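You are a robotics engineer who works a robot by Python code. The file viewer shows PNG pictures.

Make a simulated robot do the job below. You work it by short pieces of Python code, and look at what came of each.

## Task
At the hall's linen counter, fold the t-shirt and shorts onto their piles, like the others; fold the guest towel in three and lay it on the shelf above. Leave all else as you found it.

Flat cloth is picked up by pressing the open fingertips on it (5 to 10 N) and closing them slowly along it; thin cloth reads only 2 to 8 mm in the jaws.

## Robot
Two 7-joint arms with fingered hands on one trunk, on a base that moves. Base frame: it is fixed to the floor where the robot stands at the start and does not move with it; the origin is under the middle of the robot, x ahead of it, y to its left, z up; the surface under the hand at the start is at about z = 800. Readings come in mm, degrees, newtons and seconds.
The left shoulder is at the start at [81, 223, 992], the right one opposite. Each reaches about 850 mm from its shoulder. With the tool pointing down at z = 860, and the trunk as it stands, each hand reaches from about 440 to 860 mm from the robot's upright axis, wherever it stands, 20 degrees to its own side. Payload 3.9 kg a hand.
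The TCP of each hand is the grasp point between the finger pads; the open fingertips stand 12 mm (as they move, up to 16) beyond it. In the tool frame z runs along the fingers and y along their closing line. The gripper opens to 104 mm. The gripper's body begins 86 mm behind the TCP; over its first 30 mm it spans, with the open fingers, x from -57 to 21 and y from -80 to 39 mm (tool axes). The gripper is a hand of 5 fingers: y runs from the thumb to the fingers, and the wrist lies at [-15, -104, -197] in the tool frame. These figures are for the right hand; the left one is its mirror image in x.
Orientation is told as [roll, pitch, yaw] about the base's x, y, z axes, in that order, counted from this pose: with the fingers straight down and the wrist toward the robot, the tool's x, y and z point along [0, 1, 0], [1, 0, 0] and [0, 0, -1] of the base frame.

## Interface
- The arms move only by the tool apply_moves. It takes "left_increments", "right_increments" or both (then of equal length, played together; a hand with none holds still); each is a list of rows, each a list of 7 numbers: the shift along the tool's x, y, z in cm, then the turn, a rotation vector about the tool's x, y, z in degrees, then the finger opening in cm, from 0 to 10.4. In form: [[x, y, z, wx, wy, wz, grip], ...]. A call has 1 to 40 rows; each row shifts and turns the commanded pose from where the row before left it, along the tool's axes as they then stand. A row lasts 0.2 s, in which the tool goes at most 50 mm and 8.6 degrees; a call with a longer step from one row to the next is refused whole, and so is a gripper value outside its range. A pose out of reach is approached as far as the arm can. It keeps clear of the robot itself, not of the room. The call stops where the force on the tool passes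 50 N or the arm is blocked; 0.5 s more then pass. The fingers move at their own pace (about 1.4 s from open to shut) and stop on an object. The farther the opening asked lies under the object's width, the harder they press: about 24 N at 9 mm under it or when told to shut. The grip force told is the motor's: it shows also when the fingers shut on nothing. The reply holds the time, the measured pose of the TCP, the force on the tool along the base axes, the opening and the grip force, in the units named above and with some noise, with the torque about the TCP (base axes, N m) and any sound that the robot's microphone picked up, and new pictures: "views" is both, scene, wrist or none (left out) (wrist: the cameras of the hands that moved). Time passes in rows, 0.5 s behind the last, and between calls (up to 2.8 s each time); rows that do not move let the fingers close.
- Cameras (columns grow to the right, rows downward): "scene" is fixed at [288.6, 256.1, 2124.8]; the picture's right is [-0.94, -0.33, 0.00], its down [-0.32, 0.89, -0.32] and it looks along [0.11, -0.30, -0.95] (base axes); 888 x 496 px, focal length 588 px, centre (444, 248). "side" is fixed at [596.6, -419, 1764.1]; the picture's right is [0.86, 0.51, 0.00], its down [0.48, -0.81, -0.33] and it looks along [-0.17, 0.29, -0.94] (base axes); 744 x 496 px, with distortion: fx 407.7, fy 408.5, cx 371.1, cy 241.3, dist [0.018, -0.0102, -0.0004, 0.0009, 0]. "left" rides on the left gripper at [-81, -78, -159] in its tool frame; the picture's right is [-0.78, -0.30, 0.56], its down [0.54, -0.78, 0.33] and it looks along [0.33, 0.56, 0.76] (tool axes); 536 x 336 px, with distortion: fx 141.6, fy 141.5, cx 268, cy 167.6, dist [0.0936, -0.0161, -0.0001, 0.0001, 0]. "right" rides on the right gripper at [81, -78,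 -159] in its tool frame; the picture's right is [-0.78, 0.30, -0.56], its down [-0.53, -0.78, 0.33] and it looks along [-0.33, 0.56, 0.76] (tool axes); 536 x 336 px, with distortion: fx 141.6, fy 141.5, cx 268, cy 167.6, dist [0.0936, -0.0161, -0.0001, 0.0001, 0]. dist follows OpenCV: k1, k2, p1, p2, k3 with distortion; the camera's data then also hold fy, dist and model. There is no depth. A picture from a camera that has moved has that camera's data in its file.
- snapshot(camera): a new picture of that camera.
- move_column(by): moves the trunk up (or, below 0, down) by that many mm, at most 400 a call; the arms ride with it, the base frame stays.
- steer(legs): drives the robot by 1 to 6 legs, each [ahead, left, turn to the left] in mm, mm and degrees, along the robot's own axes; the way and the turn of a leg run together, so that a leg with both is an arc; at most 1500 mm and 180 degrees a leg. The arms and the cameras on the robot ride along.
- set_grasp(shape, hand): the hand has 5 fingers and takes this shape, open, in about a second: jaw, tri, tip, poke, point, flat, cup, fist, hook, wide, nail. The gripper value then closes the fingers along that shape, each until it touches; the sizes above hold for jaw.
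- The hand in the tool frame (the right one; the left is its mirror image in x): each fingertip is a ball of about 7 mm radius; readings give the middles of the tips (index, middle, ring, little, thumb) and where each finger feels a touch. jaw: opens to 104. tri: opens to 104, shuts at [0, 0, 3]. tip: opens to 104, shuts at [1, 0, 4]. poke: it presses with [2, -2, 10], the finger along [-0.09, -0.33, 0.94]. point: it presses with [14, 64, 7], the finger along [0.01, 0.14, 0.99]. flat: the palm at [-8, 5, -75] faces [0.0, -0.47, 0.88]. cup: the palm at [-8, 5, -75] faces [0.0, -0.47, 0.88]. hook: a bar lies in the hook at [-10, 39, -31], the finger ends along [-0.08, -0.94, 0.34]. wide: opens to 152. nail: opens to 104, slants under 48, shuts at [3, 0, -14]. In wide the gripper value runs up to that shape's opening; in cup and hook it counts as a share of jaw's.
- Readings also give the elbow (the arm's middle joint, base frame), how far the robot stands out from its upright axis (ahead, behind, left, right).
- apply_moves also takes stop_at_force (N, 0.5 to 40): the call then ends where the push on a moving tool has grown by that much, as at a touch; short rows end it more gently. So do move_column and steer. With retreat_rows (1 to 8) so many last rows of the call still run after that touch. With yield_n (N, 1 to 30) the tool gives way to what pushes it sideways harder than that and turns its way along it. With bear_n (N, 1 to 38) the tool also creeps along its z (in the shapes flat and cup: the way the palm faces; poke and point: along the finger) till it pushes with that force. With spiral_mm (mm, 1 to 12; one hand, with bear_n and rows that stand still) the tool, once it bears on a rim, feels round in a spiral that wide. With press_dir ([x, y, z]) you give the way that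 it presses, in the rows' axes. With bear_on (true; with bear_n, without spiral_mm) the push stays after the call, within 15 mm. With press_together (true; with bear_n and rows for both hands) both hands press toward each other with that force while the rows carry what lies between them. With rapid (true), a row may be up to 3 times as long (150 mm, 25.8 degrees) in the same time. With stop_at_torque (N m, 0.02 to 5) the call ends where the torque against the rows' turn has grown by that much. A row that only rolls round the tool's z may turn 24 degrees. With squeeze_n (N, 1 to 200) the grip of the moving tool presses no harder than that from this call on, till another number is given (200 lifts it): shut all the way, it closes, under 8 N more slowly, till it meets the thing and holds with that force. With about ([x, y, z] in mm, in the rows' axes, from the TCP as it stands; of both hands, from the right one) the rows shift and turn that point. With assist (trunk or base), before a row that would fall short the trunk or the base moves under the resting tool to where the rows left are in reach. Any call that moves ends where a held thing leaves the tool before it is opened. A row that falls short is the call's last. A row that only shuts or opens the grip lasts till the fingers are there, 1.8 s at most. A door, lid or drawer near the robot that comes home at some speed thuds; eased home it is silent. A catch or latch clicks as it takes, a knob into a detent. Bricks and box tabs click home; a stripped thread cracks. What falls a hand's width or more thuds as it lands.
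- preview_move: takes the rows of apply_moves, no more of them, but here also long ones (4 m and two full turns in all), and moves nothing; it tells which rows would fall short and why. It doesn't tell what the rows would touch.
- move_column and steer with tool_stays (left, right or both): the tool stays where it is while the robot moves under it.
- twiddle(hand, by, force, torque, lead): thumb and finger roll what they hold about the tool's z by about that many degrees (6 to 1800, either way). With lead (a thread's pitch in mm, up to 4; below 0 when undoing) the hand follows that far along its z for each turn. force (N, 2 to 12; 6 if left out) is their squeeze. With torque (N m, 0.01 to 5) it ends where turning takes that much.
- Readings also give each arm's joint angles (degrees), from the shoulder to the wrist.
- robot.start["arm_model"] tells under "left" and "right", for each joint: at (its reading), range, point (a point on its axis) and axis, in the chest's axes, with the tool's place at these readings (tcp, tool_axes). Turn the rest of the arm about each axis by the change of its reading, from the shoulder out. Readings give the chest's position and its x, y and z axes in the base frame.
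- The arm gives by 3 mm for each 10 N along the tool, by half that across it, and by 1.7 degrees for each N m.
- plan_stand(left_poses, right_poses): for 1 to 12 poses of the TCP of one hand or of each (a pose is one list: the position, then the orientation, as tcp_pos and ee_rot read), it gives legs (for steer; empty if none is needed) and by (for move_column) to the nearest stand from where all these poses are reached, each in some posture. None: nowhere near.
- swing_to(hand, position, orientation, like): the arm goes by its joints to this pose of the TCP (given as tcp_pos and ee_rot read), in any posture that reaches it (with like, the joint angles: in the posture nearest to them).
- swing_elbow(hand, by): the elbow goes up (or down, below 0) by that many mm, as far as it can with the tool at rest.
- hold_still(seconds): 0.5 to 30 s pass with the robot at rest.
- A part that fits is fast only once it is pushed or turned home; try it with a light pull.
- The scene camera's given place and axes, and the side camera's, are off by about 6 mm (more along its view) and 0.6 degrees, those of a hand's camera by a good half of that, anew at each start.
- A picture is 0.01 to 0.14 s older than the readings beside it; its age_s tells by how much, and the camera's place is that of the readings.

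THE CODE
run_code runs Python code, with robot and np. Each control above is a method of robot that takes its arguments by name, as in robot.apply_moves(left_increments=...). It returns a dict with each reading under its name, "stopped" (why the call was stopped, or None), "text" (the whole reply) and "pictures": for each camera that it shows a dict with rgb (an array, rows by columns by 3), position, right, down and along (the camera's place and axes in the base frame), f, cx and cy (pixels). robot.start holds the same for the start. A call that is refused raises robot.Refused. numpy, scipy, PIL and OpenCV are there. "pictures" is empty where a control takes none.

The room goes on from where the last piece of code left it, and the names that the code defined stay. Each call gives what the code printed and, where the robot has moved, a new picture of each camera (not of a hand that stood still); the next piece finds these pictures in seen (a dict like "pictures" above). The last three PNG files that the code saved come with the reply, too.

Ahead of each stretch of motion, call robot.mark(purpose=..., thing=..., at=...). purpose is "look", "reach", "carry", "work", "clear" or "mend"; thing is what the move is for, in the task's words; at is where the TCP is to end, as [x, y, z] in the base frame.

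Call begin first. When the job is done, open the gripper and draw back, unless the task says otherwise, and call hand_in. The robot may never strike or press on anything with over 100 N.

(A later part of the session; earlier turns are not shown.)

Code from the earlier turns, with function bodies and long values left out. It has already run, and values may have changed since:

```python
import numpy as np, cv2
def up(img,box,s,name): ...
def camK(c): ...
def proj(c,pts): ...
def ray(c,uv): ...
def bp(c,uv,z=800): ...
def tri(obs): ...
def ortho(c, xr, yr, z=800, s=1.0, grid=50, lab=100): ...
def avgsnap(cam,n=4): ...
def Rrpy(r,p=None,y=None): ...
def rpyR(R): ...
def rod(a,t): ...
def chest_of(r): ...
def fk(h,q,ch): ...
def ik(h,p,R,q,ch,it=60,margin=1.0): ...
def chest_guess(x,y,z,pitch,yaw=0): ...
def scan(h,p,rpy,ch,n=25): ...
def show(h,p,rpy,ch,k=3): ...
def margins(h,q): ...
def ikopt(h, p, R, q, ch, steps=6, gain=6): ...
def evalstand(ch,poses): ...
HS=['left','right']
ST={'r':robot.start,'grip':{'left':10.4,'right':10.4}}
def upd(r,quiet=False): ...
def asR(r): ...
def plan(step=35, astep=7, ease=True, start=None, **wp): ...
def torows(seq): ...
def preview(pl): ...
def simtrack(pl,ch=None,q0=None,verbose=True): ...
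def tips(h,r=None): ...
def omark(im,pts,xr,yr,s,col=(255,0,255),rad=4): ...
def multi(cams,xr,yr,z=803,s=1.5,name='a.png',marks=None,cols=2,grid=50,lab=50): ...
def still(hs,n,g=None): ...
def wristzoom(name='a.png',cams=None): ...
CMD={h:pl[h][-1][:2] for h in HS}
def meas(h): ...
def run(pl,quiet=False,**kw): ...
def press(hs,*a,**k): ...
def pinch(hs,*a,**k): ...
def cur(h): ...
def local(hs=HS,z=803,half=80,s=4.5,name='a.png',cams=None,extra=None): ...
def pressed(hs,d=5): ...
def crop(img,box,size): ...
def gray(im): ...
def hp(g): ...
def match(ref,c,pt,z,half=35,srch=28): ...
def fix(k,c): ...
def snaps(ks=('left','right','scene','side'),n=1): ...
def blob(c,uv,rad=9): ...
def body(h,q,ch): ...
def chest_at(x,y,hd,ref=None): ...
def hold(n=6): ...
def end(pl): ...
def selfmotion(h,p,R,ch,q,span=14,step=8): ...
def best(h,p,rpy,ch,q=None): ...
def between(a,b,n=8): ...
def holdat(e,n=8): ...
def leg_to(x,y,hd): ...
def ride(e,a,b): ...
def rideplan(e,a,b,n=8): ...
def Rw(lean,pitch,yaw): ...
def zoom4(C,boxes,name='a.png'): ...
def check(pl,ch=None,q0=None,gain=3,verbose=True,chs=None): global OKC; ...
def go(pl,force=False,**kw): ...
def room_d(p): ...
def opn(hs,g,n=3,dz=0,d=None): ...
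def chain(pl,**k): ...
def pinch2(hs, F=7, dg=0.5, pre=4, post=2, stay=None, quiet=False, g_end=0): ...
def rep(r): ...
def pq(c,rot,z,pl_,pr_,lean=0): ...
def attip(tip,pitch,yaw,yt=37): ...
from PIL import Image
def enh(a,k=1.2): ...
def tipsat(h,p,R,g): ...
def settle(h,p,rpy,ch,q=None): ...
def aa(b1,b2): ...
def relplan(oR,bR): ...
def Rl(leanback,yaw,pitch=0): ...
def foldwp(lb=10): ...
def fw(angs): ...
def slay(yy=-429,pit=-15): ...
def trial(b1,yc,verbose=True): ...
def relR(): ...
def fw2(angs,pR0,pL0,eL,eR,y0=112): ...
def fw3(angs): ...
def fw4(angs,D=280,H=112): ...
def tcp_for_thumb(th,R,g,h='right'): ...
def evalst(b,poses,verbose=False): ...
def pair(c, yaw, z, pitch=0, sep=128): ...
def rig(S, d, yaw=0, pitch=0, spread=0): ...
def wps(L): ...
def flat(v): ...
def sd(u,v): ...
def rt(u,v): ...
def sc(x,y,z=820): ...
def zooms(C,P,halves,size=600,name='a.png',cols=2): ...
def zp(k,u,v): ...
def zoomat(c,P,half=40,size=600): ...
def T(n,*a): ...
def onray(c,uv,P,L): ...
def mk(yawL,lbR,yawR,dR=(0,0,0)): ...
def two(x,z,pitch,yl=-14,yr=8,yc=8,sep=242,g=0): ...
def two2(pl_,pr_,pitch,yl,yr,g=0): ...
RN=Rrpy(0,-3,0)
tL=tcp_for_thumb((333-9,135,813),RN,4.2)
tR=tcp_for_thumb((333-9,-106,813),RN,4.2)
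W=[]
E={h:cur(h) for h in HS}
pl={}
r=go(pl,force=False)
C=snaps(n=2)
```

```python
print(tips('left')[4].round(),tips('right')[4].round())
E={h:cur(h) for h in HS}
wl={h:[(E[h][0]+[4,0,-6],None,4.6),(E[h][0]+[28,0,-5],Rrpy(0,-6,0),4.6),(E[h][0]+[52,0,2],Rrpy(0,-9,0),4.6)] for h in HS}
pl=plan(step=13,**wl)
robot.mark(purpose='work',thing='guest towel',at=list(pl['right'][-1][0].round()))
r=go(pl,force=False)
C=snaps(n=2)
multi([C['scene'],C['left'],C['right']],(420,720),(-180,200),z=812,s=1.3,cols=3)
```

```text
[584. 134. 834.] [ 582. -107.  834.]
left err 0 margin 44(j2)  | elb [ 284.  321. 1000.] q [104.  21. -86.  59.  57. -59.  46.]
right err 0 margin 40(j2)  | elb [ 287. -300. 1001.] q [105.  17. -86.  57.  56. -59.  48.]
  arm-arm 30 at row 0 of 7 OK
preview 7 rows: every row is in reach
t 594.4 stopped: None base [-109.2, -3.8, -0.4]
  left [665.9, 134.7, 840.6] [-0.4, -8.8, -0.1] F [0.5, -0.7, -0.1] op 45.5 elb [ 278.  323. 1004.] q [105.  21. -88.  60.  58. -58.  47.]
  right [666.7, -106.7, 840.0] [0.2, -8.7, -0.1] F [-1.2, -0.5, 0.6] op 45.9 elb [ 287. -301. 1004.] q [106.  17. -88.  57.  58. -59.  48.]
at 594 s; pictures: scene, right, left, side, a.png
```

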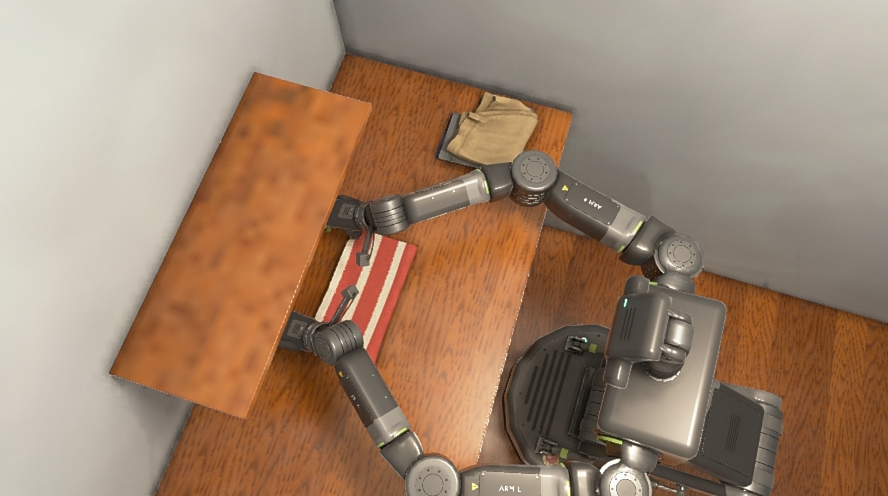

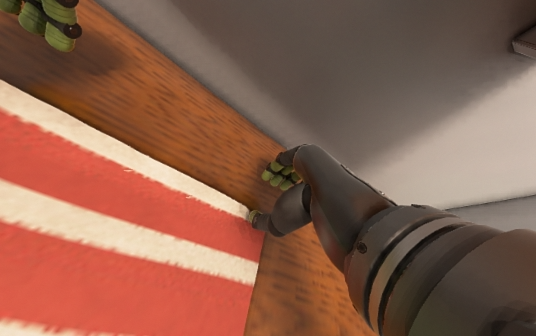

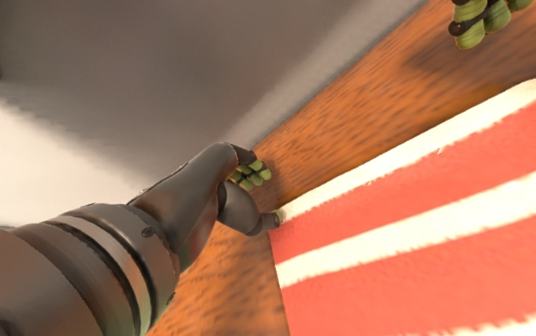

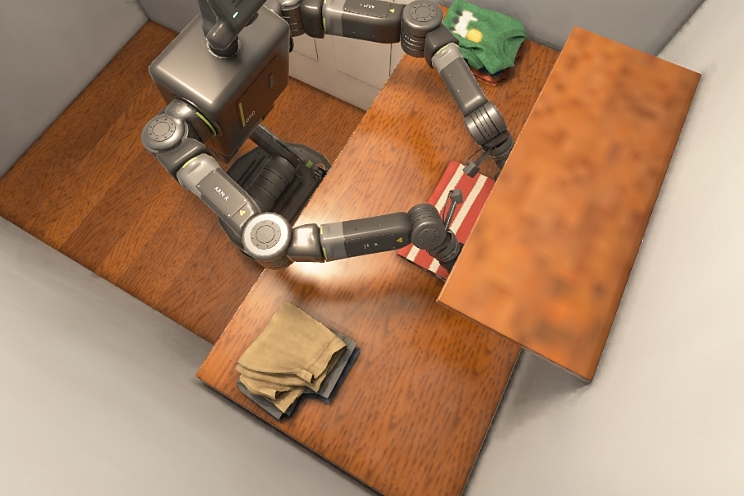

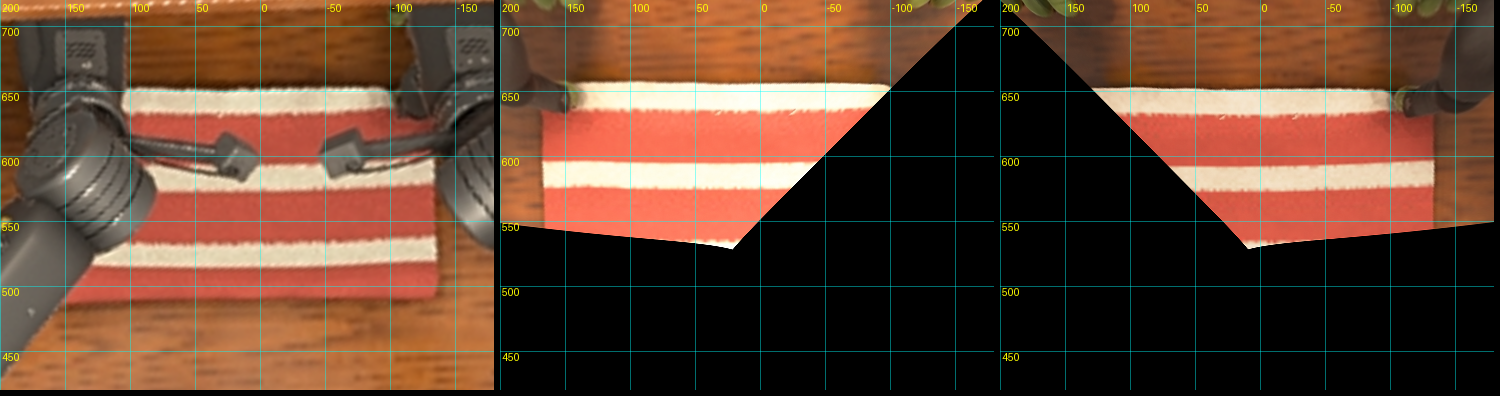

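```python
def pose6(p,R): return [float(round(x,1)) for x in list(p)+list(rpyR(R))]
for lb,yw,pt in [(8,80,-9),(16,80,-9),(16,75,-15),(24,80,-9)]:
    L=[pose6((708,135,z),Rl(lb,-yw,pt)) for z in (1178,1230)];Rr_=[pose6((716,-90,z),Rl(lb,yw,pt)) for z in (1178,1230)]
    r=robot.plan_stand(left_poses=L,right_poses=Rr_);print(lb,yw,pt,r['text'][:400].replace('\n',' | '))
```

```text
8 80 -9 legs: [[375.0, -150.0, 0.0]] | by: 200.0
16 80 -9 legs: [[300.0, 0.0, 0.0]] | by: 200.0
16 75 -15 legs: [[300.0, 0.0, 0.0]] | by: 200.0
24 80 -9 legs: [[300.0, 0.0, 0.0]] | by: 200.0
at 594 s; pictures: scene, side
```

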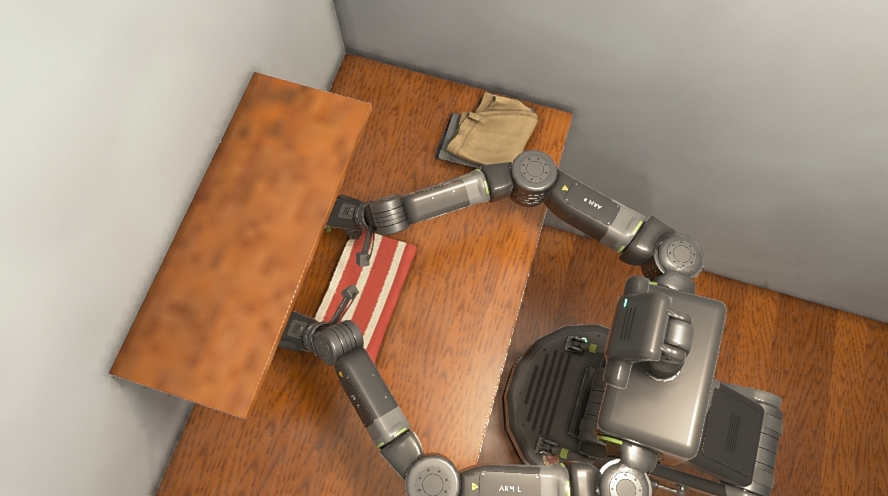

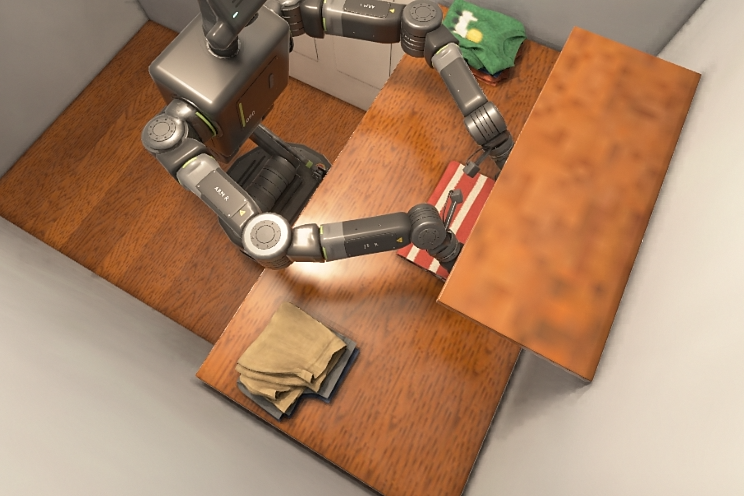

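```python
def ps(x,z,lb,yw,pt,yl=135,yr=-90):
    r=robot.plan_stand(left_poses=[pose6((x,yl,z),Rl(lb,-yw,pt))],right_poses=[pose6((x,yr,z),Rl(lb,yw,pt))])
    w=np.array([x,yr,z])+Rl(lb,yw,pt)@np.array([-15,-104,-197])
    print((x,z,lb,yw,pt),'wrist',w.round(),r['text'][:200].replace('\n',' | '))
for a in [(712,1178,16,80,-9),(712,1178,30,80,-9),(712,1178,40,80,-9),(712,1178,25,45,-15),(712,1178,0,0,-20),(712,1178,0,0,-35),(712,1178,0,0,-50),(620,1178,16,80,-9),(560,1178,16,80,-9),(500,1178,16,80,-9),(500,1400,16,80,-9),(400,1500,16,80,-9),(567,820,8,80,-9)]: ps(*a)
```

```text
(712, 1178, 16, 80, -9) wrist [ 655. -224. 1347.] legs: [[300.0, 0.0, 0.0]] | by: 200.0
(712, 1178, 30, 80, -9) wrist [ 616. -224. 1328.] legs: [[225.0, 0.0, 0.0]] | by: 200.0
(712, 1178, 40, 80, -9) wrist [ 591. -224. 1309.] legs: [[225.0, 0.0, 0.0]] | by: 0.0
(712, 1178, 25, 45, -15) wrist [ 556. -208. 1285.] legs: [[225.0, 0.0, 0.0]] | by: 0.0
(712, 1178, 0, 0, -20) wrist [ 547. -105. 1328.] legs: [[225.0, 0.0, 0.0]] | by: 0.0
(712, 1178, 0, 0, -35) wrist [ 514. -105. 1280.] legs: [[150.0, 0.0, 0.0]] | by: 0.0
(712, 1178, 0, 0, -50) wrist [ 494. -105. 1225.] legs: [[150.0, 0.0, 0.0]] | by: 0.0
(620, 1178, 16, 80, -9) wrist [ 563. -224. 1347.] legs: [[225.0, 0.0, 0.0]] | by: 100.0
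(560, 1178, 16, 80, -9) wrist [ 503. -224. 1347.] legs: [[150.0, 0.0, 0.0]] | by: 100.0
(500, 1178, 16, 80, -9) wrist [ 443. -224. 1347.] legs: [[75.0, 0.0, 0.0]] | by: 100.0
(500, 1400, 16, 80, -9) wrist [ 443. -224. 1569.] legs: [[225.0, 0.0, 0.0]] | by: 200.0
(400, 1500, 16, 80, -9) wrist [ 343. -224. 1669.] legs: [[225.0, 0.0, 0.0]] | by: 200.0
(567, 820, 8, 80, -9) wrist [ 534. -224.  995.] legs: [[75.0, 0.0, 0.0]] | by: 0.0
at 594 s; pictures: scene, side
```

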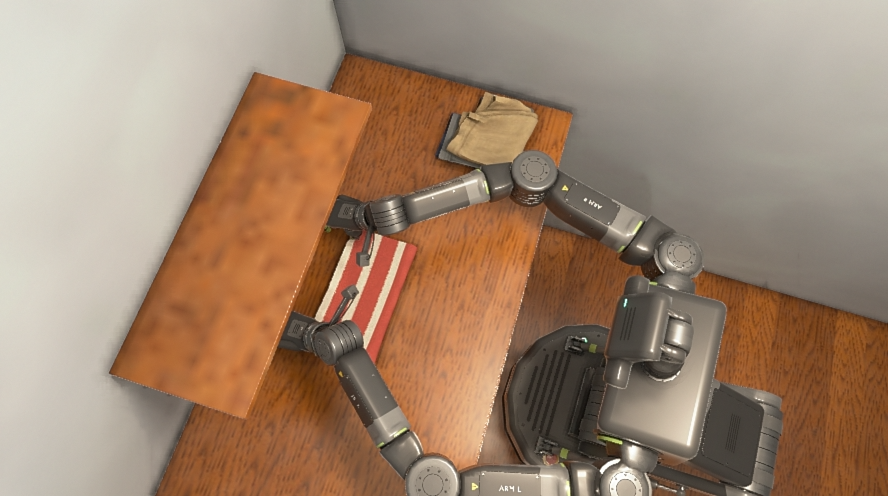

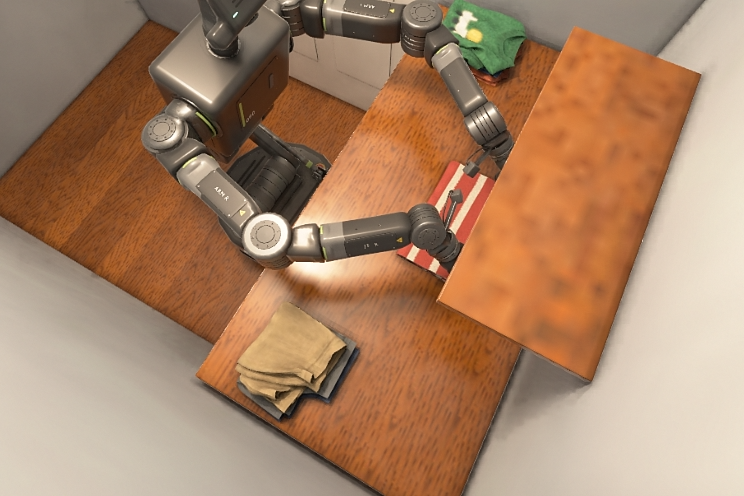

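```python
RL=Rl(10,-73,-11);RR=Rl(10,73,-11)
tL=tcp_for_thumb((552,175,813),RL,5.2);tR=tcp_for_thumb((553,-145,813),RR,5.2)
print(tL,tR,(tR+RR@np.array([6,33.5,4])).round(1),(tR+RR@np.array([-11,33,3.5])).round(1))
E={h:cur(h) for h in HS}
robot.mark(purpose='reach',thing='guest towel',at=list(tR.round()))
pl=plan(step=25,left=[(E['left'][0]+[0,2,22],Rl(3,-8,-9),5.2),((605,143,868),Rl(8,-48,-10),5.2),(tL+[0,0,24],RL,5.2)],
       right=[(E['right'][0]+[0,-2,22],Rl(3,8,-9),5.2),((605,-113,868),Rl(8,48,-10),5.2),(tR+[0,0,24],RR,5.2)])
r=go(pl)
C=snaps(n=2)
local(HS,z=806,half=70,s=4,name='b.png',cams=C)
multi([C['scene'],C['side']],(440,700),(-190,220),z=812,s=1.5,cols=2)
```

```text
[559.68226565 144.09980072 823.83561161] [ 560.68226565 -114.09980072  823.83561161] [564.3 -80.2 827. ] [580.1 -85.7 830.2]
left err 0 margin 45(j2) pile 15(b16 r12) | elb [236. 411. 952.] q [ 93.  38. -66.  71. 107. -61. -53.]
right err 0 margin 41(j2)  | elb [ 244. -395.  953.] q [ 93.  35. -67.  71. 105. -59. -50.]
  arm-arm 41 at row 0 of 13 OK
preview 13 rows: every row is in reach
t 597.5 stopped: None base [-109.2, -3.8, -0.4]
  left [559.4, 142.9, 847.1] [10.3, -13.6, -75.2] F [0.6, 0.3, 0.1] op 51.1 elb [232. 412. 961.] q [ 94.  39. -69.  72. 109. -59. -53.]
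  right [559.6, -114.3, 848.1] [-10.0, -13.7, 75.1] F [0.3, -0.2, 0.3] op 51.4 elb [ 240. -398.  960.] q [ 95.  36. -71.  72. 108. -57. -50.]
at 598 s; pictures: scene, right, left, side, b.png, a.png
```

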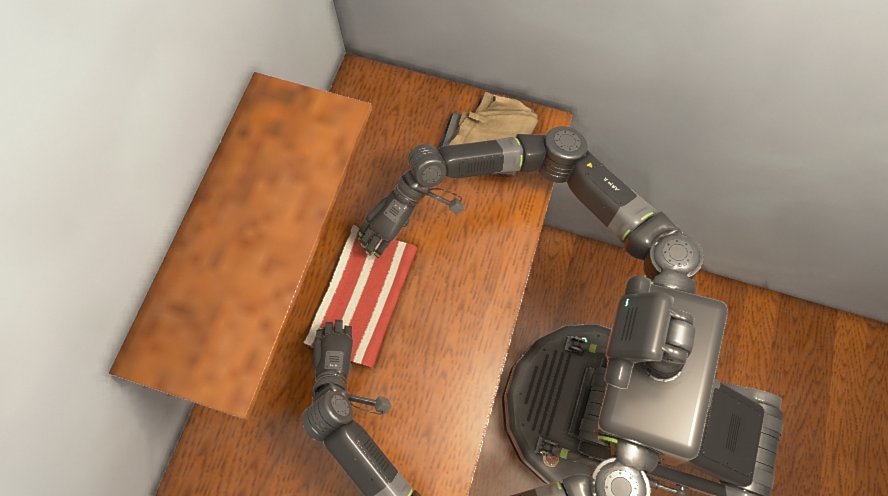

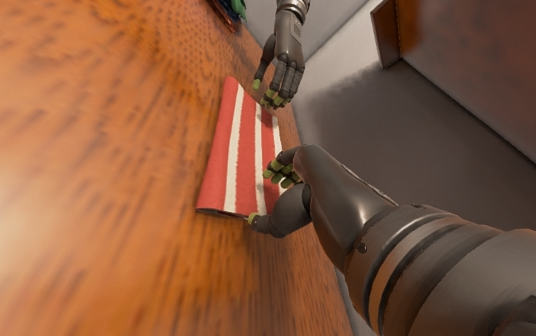

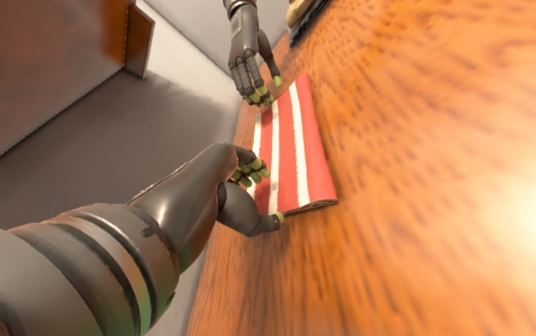

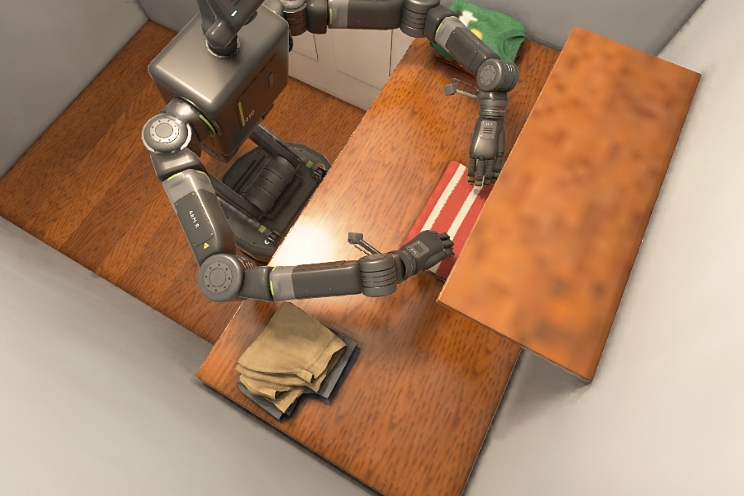

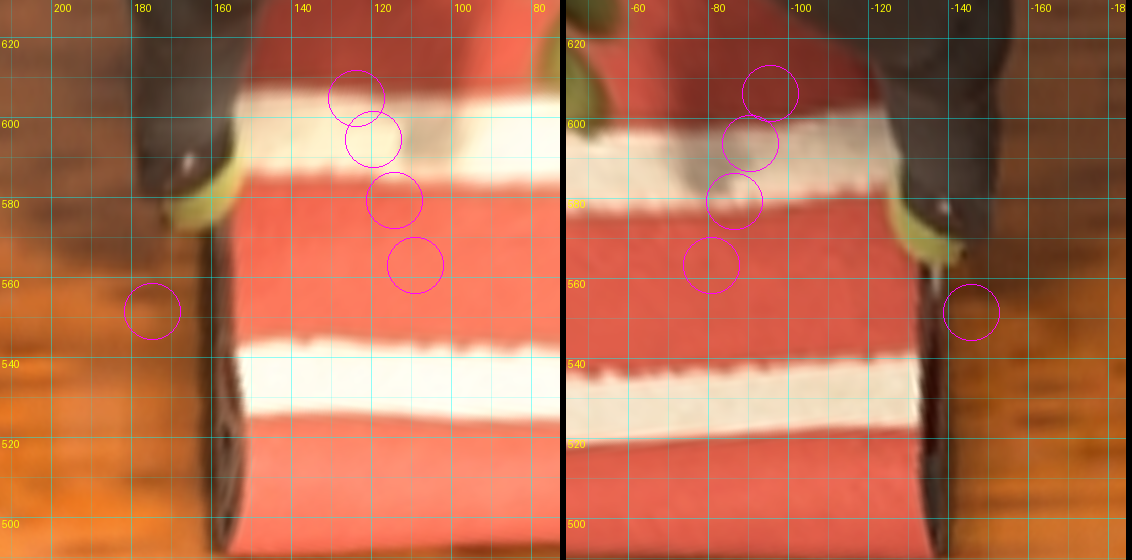

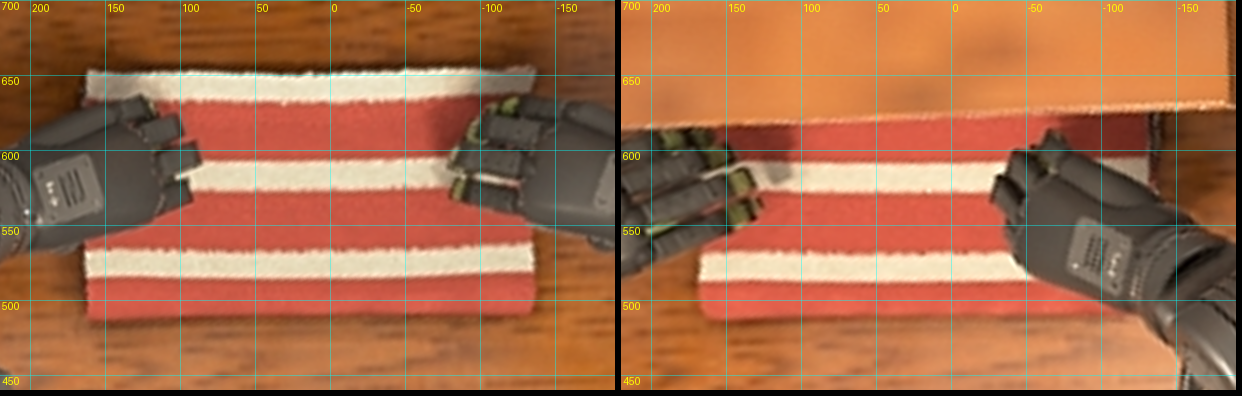

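```python
RL=Rl(10,-73,-7);RR=Rl(10,73,-7)
tL=tcp_for_thumb((554,172.5,812),RL,5.2);tR=tcp_for_thumb((554,-146,812),RR,5.2)
print(tL,tR,(tR+RR@np.array([6,33.5,4])).round(1),(tR+RR@np.array([-11,33,3.5])).round(1))
pl=plan(step=12,left=[(tL,RL,5.2)],right=[(tR,RR,5.2)]);check(pl)
pl2=plan(step=12,left=[(tL+[0,0,-6],RL,5.2)],right=[(tR+[0,0,-6],RR,5.2)]);check(pl2)
```

```text
[562.24248411 141.05221642 820.62254971] [ 562.24248411 -114.55221642  820.62254971] [566.3 -80.5 821.4] [582.1 -86.  824.7]
left err 0 margin 55(j6) pile 17(b16 r4) | elb [241. 404. 953.] q [ 93.  37. -70.  70. 105. -60. -52.]
right err 0 margin 57(j6)  | elb [ 247. -389.  955.] q [ 94.  34. -72.  70. 104. -58. -49.]
  arm-arm 163 at row 4 of 5 OK
left err 0 margin 56(j5) pile 14(b16 r4) | elb [240. 404. 950.] q [ 93.  37. -70.  70. 105. -59. -52.]
right err 0 margin 57(j2)  | elb [ 246. -389.  952.] q [ 93.  34. -72.  70. 104. -58. -50.]
  arm-arm 163 at row 4 of 5 OK
at 598 s; pictures: none, as the robot has not moved
```

```python
r=go(pl,force=True)
if r:
    robot.mark(purpose='reach',thing='guest towel',at=[570,-90,818])
    rows={};n=10;g0=5.2
    for h in HS:
        p,R=meas(h);d=R.T@(flat(R[:,1])*(g0-1.4)/2/n)
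        rows[h+'_increments']=[[0,0,0,0,0,0,g0]]*3+[[*map(float,np.round(d*(1.25 if i<8 else 0),3)),0,0,0,round(g0*(1-(i+1)/n),2)] for i in range(n)]+[[0,0,0,0,0,0,0]]*2
        CMD[h]=None
    r=robot.apply_moves(**rows,bear_n=7,squeeze_n=18)
    for h in HS: ST['grip'][h]=0
    upd(r);print(tips('left').round(),tips('right').round())
    C=snaps(n=2)
    o=Image.new('RGB',(1200,600))
    o.paste(zoomat(C['left'],meas('left')[0],65,600)[0],(0,0));o.paste(zoomat(C['right'],meas('right')[0],65,600)[0],(600,0));o.save('b.png')
    multi([C['scene'],C['side']],(440,700),(-190,220),z=812,s=1.5,cols=2)
```

```text
left err 0 margin 55(j6) pile 17(b16 r4) | elb [241. 404. 953.] q [ 93.  37. -70.  70. 105. -60. -52.]
right err 0 margin 57(j6)  | elb [ 247. -389.  955.] q [ 94.  34. -72.  70. 104. -58. -49.]
  arm-arm 163 at row 4 of 5 OK
preview 5 rows: every row is in reach
t 598.9 stopped: None base [-109.2, -3.8, -0.4]
  left [563.0, 142.2, 820.2] [9.7, -9.8, -74.4] F [-0.8, -1.5, 0.6] op 51.1 elb [239. 406. 958.] q [ 95.  37. -74.  70. 108. -58. -52.]
  right [562.2, -114.4, 819.7] [-10.1, -10.0, 74.5] F [-0.6, -0.5, 0.7] op 51.5 elb [ 244. -389.  955.] q [ 94.  34. -73.  71. 104. -57. -49.]
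t 602.5 stopped: None base [-109.2, -3.8, -0.4]
  left [569.2, 122.9, 817.9] [9.8, -9.9, -74.3] F [0.7, 1.5, 6.5] op 12.8 elb [246. 390. 958.] q [ 95.  34. -73.  68. 106. -58. -52.]
  right [568.9, -94.7, 818.4] [-9.9, -10.2, 74.4] F [0.0, -1.4, 8.1] op 12.4 elb [ 254. -374.  954.] q [ 94.  31. -73.  68. 104. -57. -49.]
[[568. 106. 815.]
 [584. 112. 818.]
 [598. 123. 823.]
 [610. 127. 839.]
 [567. 127. 816.]] [[567. -80. 816.]
 [583. -85. 820.]
 [598. -93. 824.]
 [610. -99. 840.]
 [567. -99. 817.]]
at 602 s; pictures: scene, right, left, side, b.png, a.png
```

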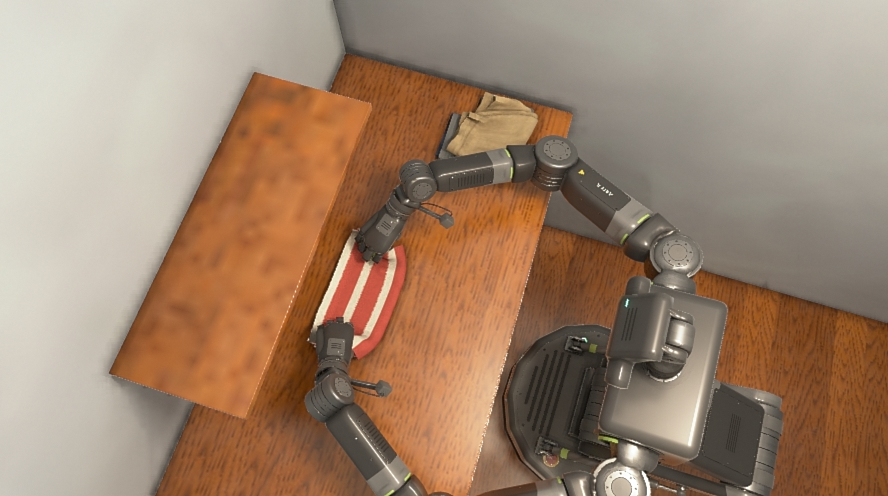

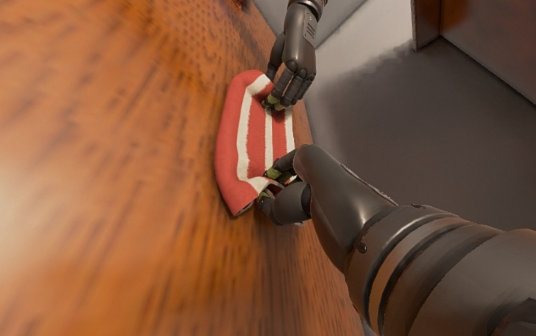

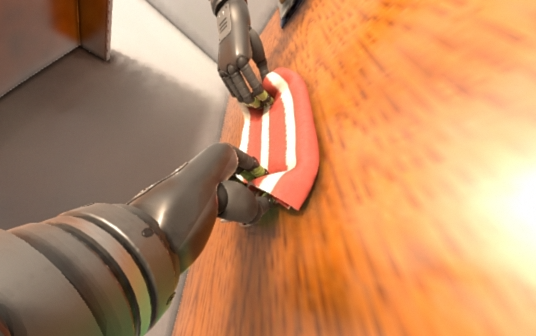

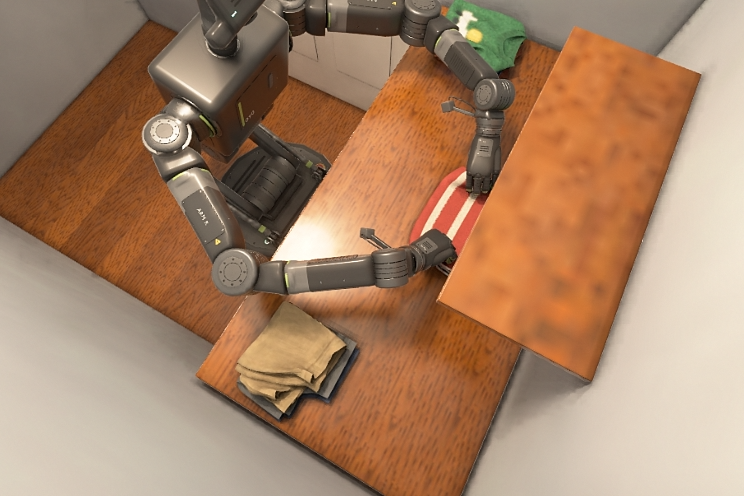

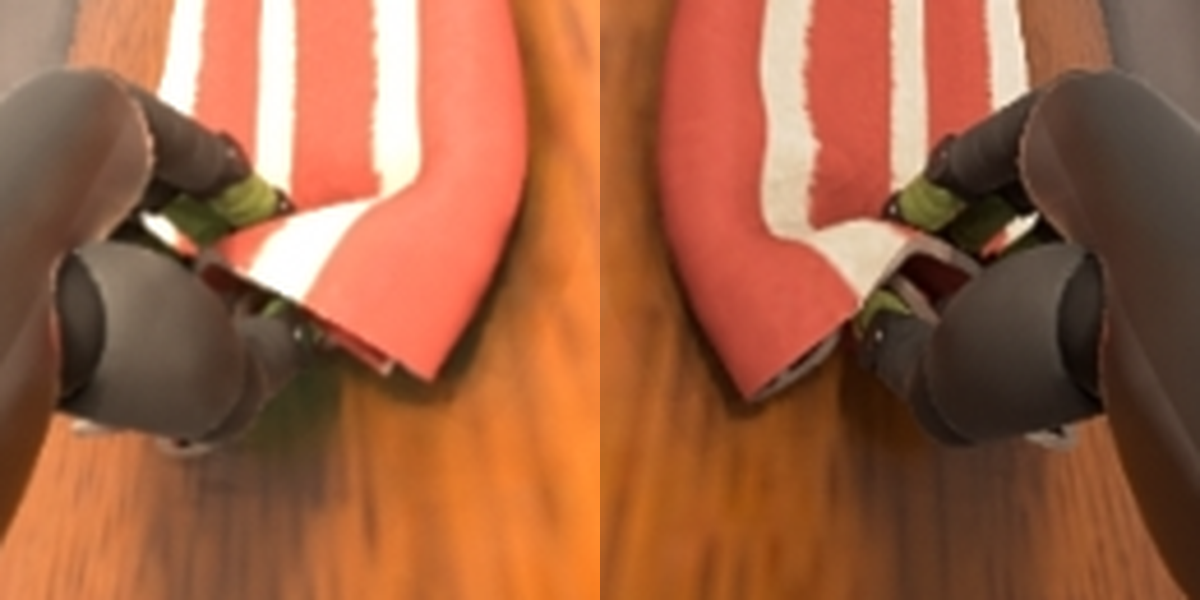

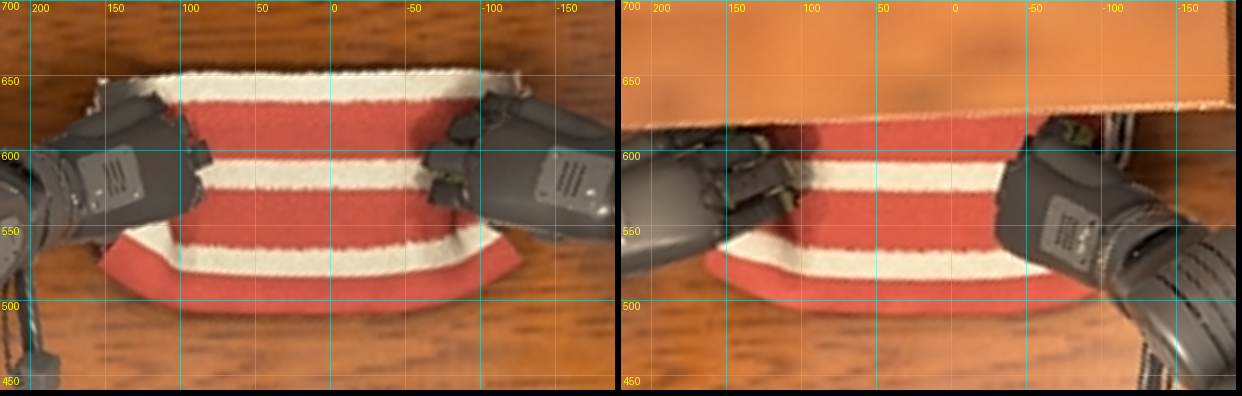

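```python
S0={h:meas(h) for h in HS}
W=[rig(S0,(-6,0,25),0,0,2),rig(S0,(-50,0,75),0,0,4),rig(S0,(-90,0,120),0,0,4)]
robot.mark(purpose='carry',thing='guest towel',at=list(W[-1]['right'][0].round()))
pl=plan(step=18,start=pressed(HS),**wps(W));r=go(pl,force=True)
C=snaps(n=2)
o=Image.new('RGB',(1200,600));m=(meas('left')[0]+meas('right')[0])/2
o.paste(zoomat(C['left'],meas('left')[0]*.6+m*.4,100,600)[0],(0,0));o.paste(zoomat(C['right'],meas('right')[0]*.6+m*.4,100,600)[0],(600,0));o.save('b.png')
```

```text
left err 0 margin 50(j6) pile 24(b16 r0) | elb [ 215.  442. 1005.] q [104.  45. -69.  91. 105. -65. -31.]
right err 0 margin 51(j6)  | elb [ 224. -425. 1005.] q [104.  42. -69.  91. 102. -64. -28.]
  arm-arm 125 at row 0 of 11 OK
preview 11 rows: every row is in reach
t 605.2 stopped: None base [-109.2, -3.8, -0.4]
  left [478.5, 124.1, 937.3] [9.7, -9.7, -74.3] F [0.2, -1.4, 0.0] op 8.5 elb [ 212.  443. 1009.] q [105.  45. -71.  91. 106. -64. -31.]
  right [477.2, -97.8, 938.2] [-10.0, -9.9, 74.5] F [0.0, 0.5, -0.7] op 5.8 elb [ 218. -426. 1009.] q [105.  42. -70.  92. 103. -64. -28.]
at 606 s; pictures: scene, right, left, side, b.png
```

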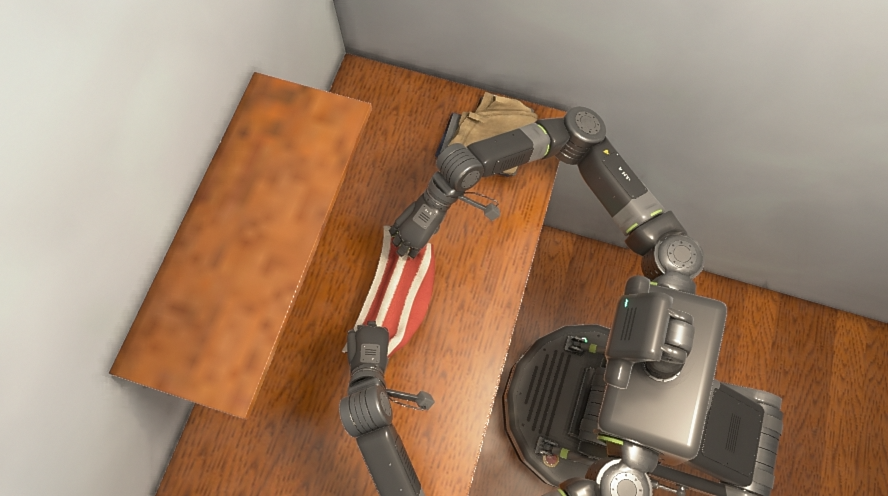

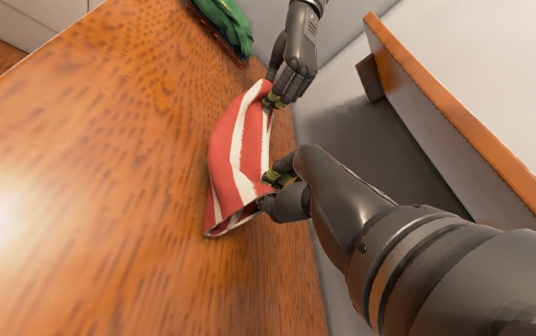

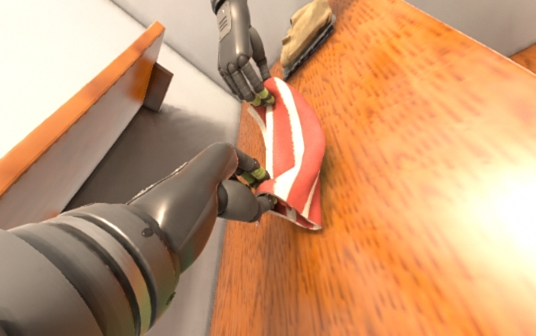

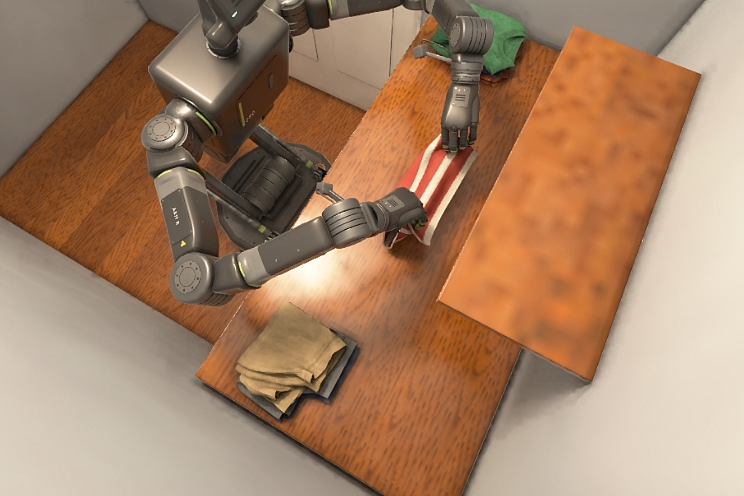

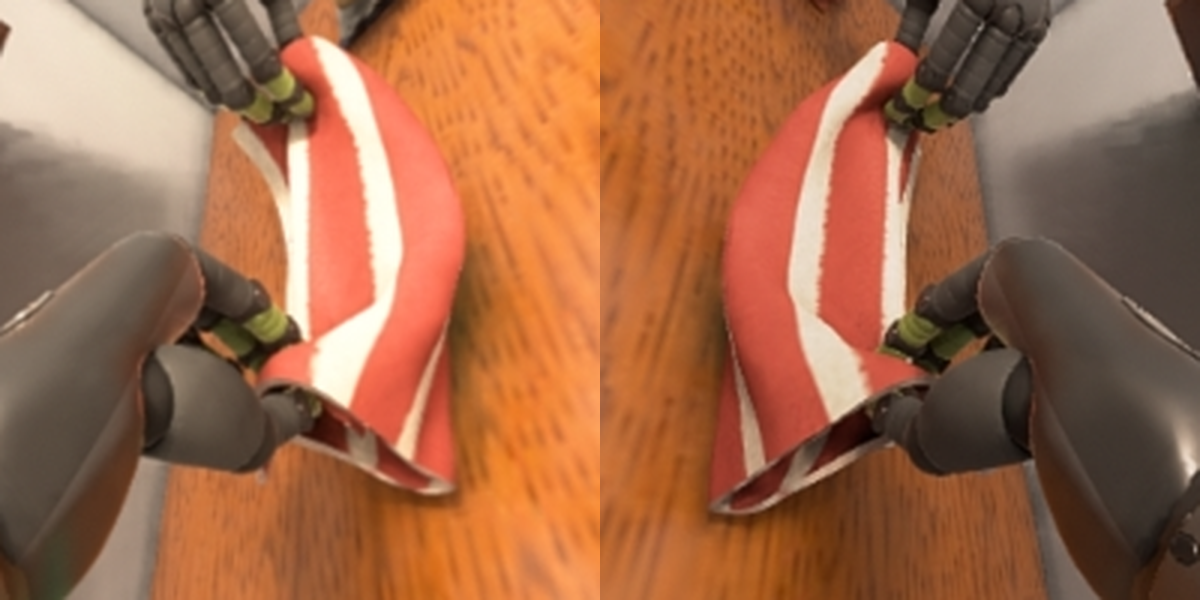

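```python
C=snaps(n=3)
zooms(C,(470,-120,865),{'side':42,'right':55,'left':70,'scene':50})
```

```text
at 606 s; pictures: a.png
```

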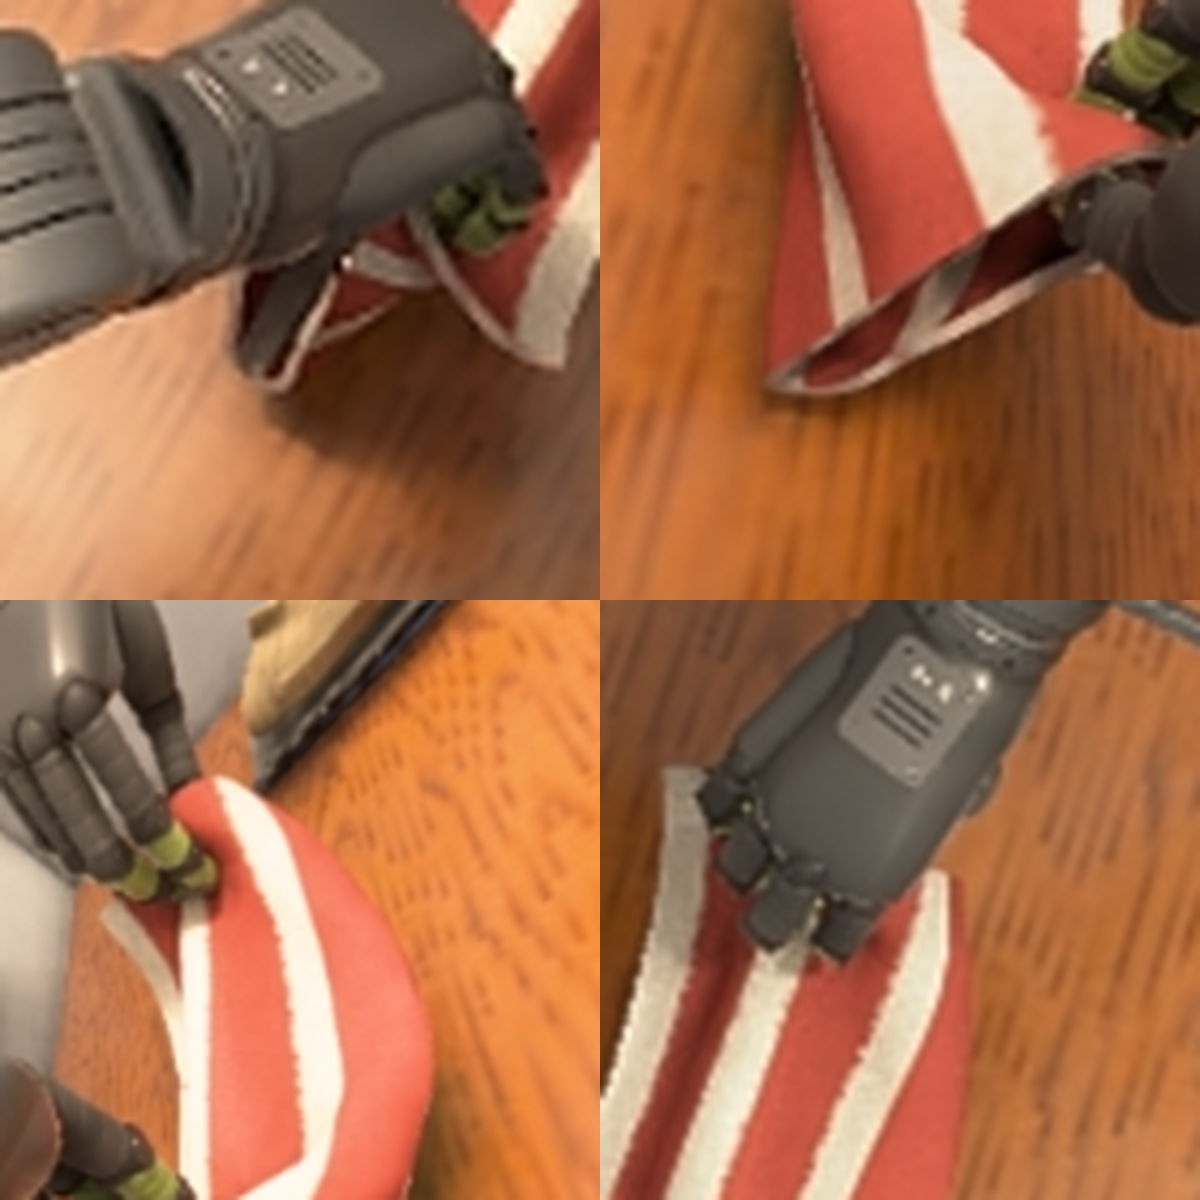

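```python
T('bottom',('side',272,390),('right',790,392))
T('near wall',('side',236,340),('right',865,305))
T('far1',('side',300,352),('right',905,355))
T('far2',('side',425,288),('right',1090,262))
T('far2b',('side',345,262),('right',1090,262))
T('top hem corner',('side',562,368),('scene',668,768),('left',112,905))
def onplane_y(c,uv,y):
    a=np.ravel(bp(c,uv,900));b=np.ravel(bp(c,uv,800));t=(y-a[1])/(b[1]-a[1]);return (a+t*(b-a)).round()
print('right cam',[tuple(onplane_y(*zp('right',u,v),-136)[[0,2]]) for u,v in [(1150,150),(1060,185),(985,228),(870,305),(770,383),(830,388),(905,355),(1000,305),(1090,262)]])
print('side cam',[tuple(onplane_y(*zp('side',u,v),-136)[[0,2]]) for u,v in [(236,290),(236,340),(272,390),(300,352),(320,310),(345,262),(390,265),(425,288),(360,325),(420,220),(470,310),(540,368)]])
c=C['right'];im=zoomat(c,(470,-125,880),38,900)[0]
im=Image.fromarray(np.clip((np.asarray(im)/255.)**0.6*255,0,255).astype('uint8'))
im2=zoomat(C['left'],(470,155,880),38,900)[0];im2=Image.fromarray(np.clip((np.asarray(im2)/255.)**0.9*255,0,255).astype('uint8'))
o=Image.new('RGB',(1800,900));o.paste(im2,(0,0));o.paste(im,(900,0));o.resize((1500,750)).save('a.png')
```

```text
bottom [ 468.1 -135.8  814. ] [1.2 1.2]
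near wall [ 456.8 -131.1  862.9] [9.4 9.4]
far1 [ 475.8 -132.2  859.3] [0.4 0.4]
far2 [ 504.7 -109.2  902.6] [1. 1.]
far2b [ 481.6 -120.   925.4] [1.6 1.6]
top hem corner [ 554.  -121.7  938.6] [2.1 3.9 4.4]
right cam [(np.float64(406.0), np.float64(1012.0)), (np.float64(407.0), np.float64(998.0)), (np.float64(411.0), np.float64(978.0)), (np.float64(425.0), np.float64(927.0)), (np.float64(457.0), np.float64(822.0)), (np.float64(477.0), np.float64(820.0)), (np.float64(461.0), np.float64(884.0)), (np.float64(443.0), np.float64(942.0)), (np.float64(433.0), np.float64(975.0))]
side cam [(np.float64(452.0), np.float64(893.0)), (np.float64(454.0), np.float64(848.0)), (np.float64(469.0), np.float64(818.0)), (np.float64(477.0), np.float64(870.0)), (np.float64(482.0), np.float64(916.0)), (np.float64(487.0), np.float64(965.0)), (np.float64(501.0), np.float64(981.0)), (np.float64(512.0), np.float64(978.0)), (np.float64(495.0), np.float64(922.0)), (np.float64(506.0), np.float64(1023.0)), (np.float64(527.0), np.float64(980.0)), (np.float64(552.0), np.float64(965.0))]
at 606 s; pictures: a.png
```

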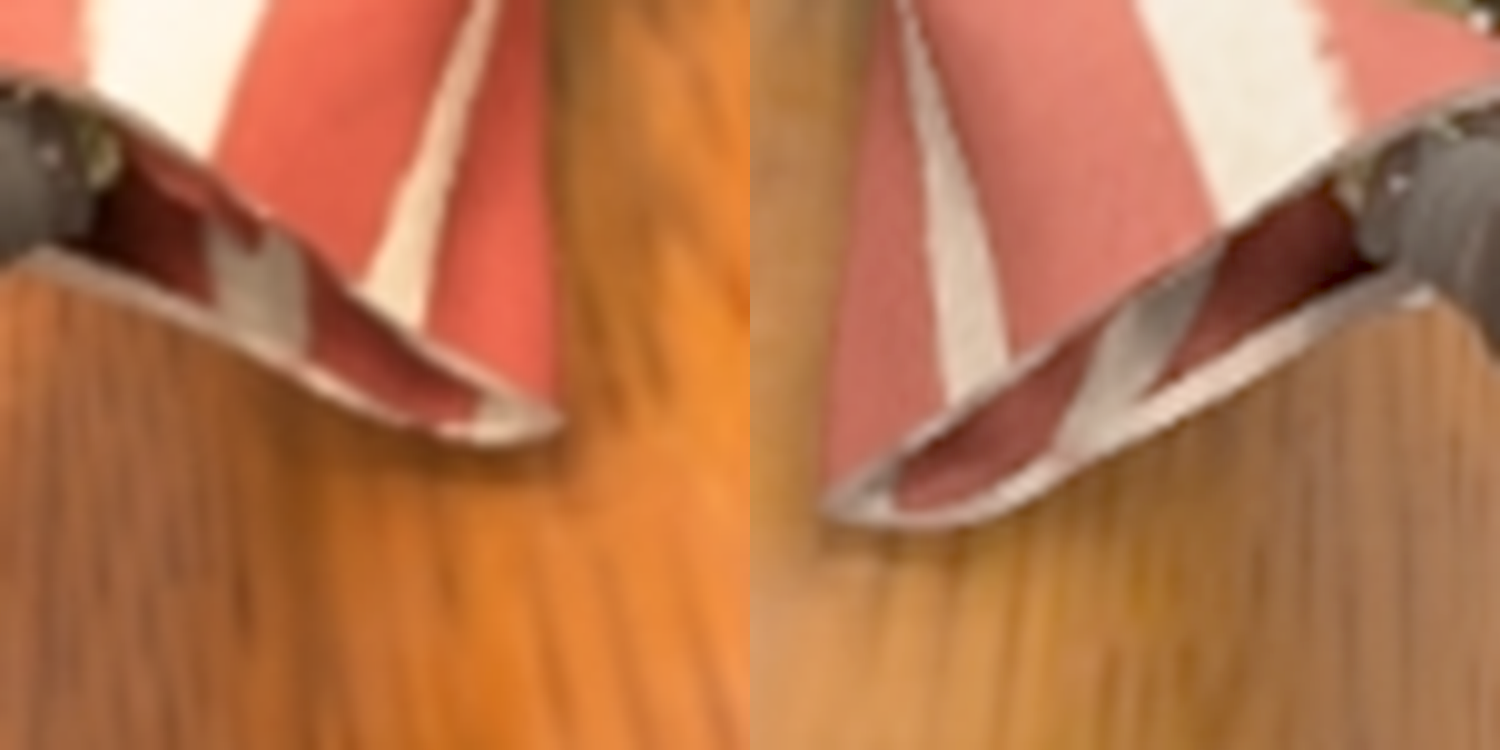

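```python
robot.mark(purpose='carry',thing='guest towel',at=[477,-98,1195])
r=upd(robot.move_column(by=255))
for h in HS: CMD[h]=None
print({k:ST['r'][k] for k in ('chest position','chest axes','stands out','trunk travel left (down, up)')})
C=snaps(n=1)
```

```text
t 609.7 stopped: None base [-109.2, -3.8, -0.4]
  left [478.9, 126.2, 1192.0] [9.6, -9.6, -74.4] F [0.4, -0.5, 0.6] op 6.6 elb [ 189.  368. 1216.] q [ 76.  28. -43.  72.  86. -81. -41.]
  right [477.4, -98.1, 1192.4] [-10.0, -9.9, 74.6] F [0.3, 1.4, 0.0] op 5.8 elb [ 194. -352. 1211.] q [ 76.  26. -44.  73.  85. -80. -39.]
{'chest position': [-139.5, 1.8, 1270.7], 'chest axes': [[1.0, -0.0036, -0.0019], [0.0036, 1.0, 0.0], [0.0019, 0.0, 1.0]], 'stands out': [645.0, 306.0, 446.0, 433.0], 'trunk travel left (down, up)': [-384.0, 8.0]}
at 610 s; pictures: scene, right, left, side
```

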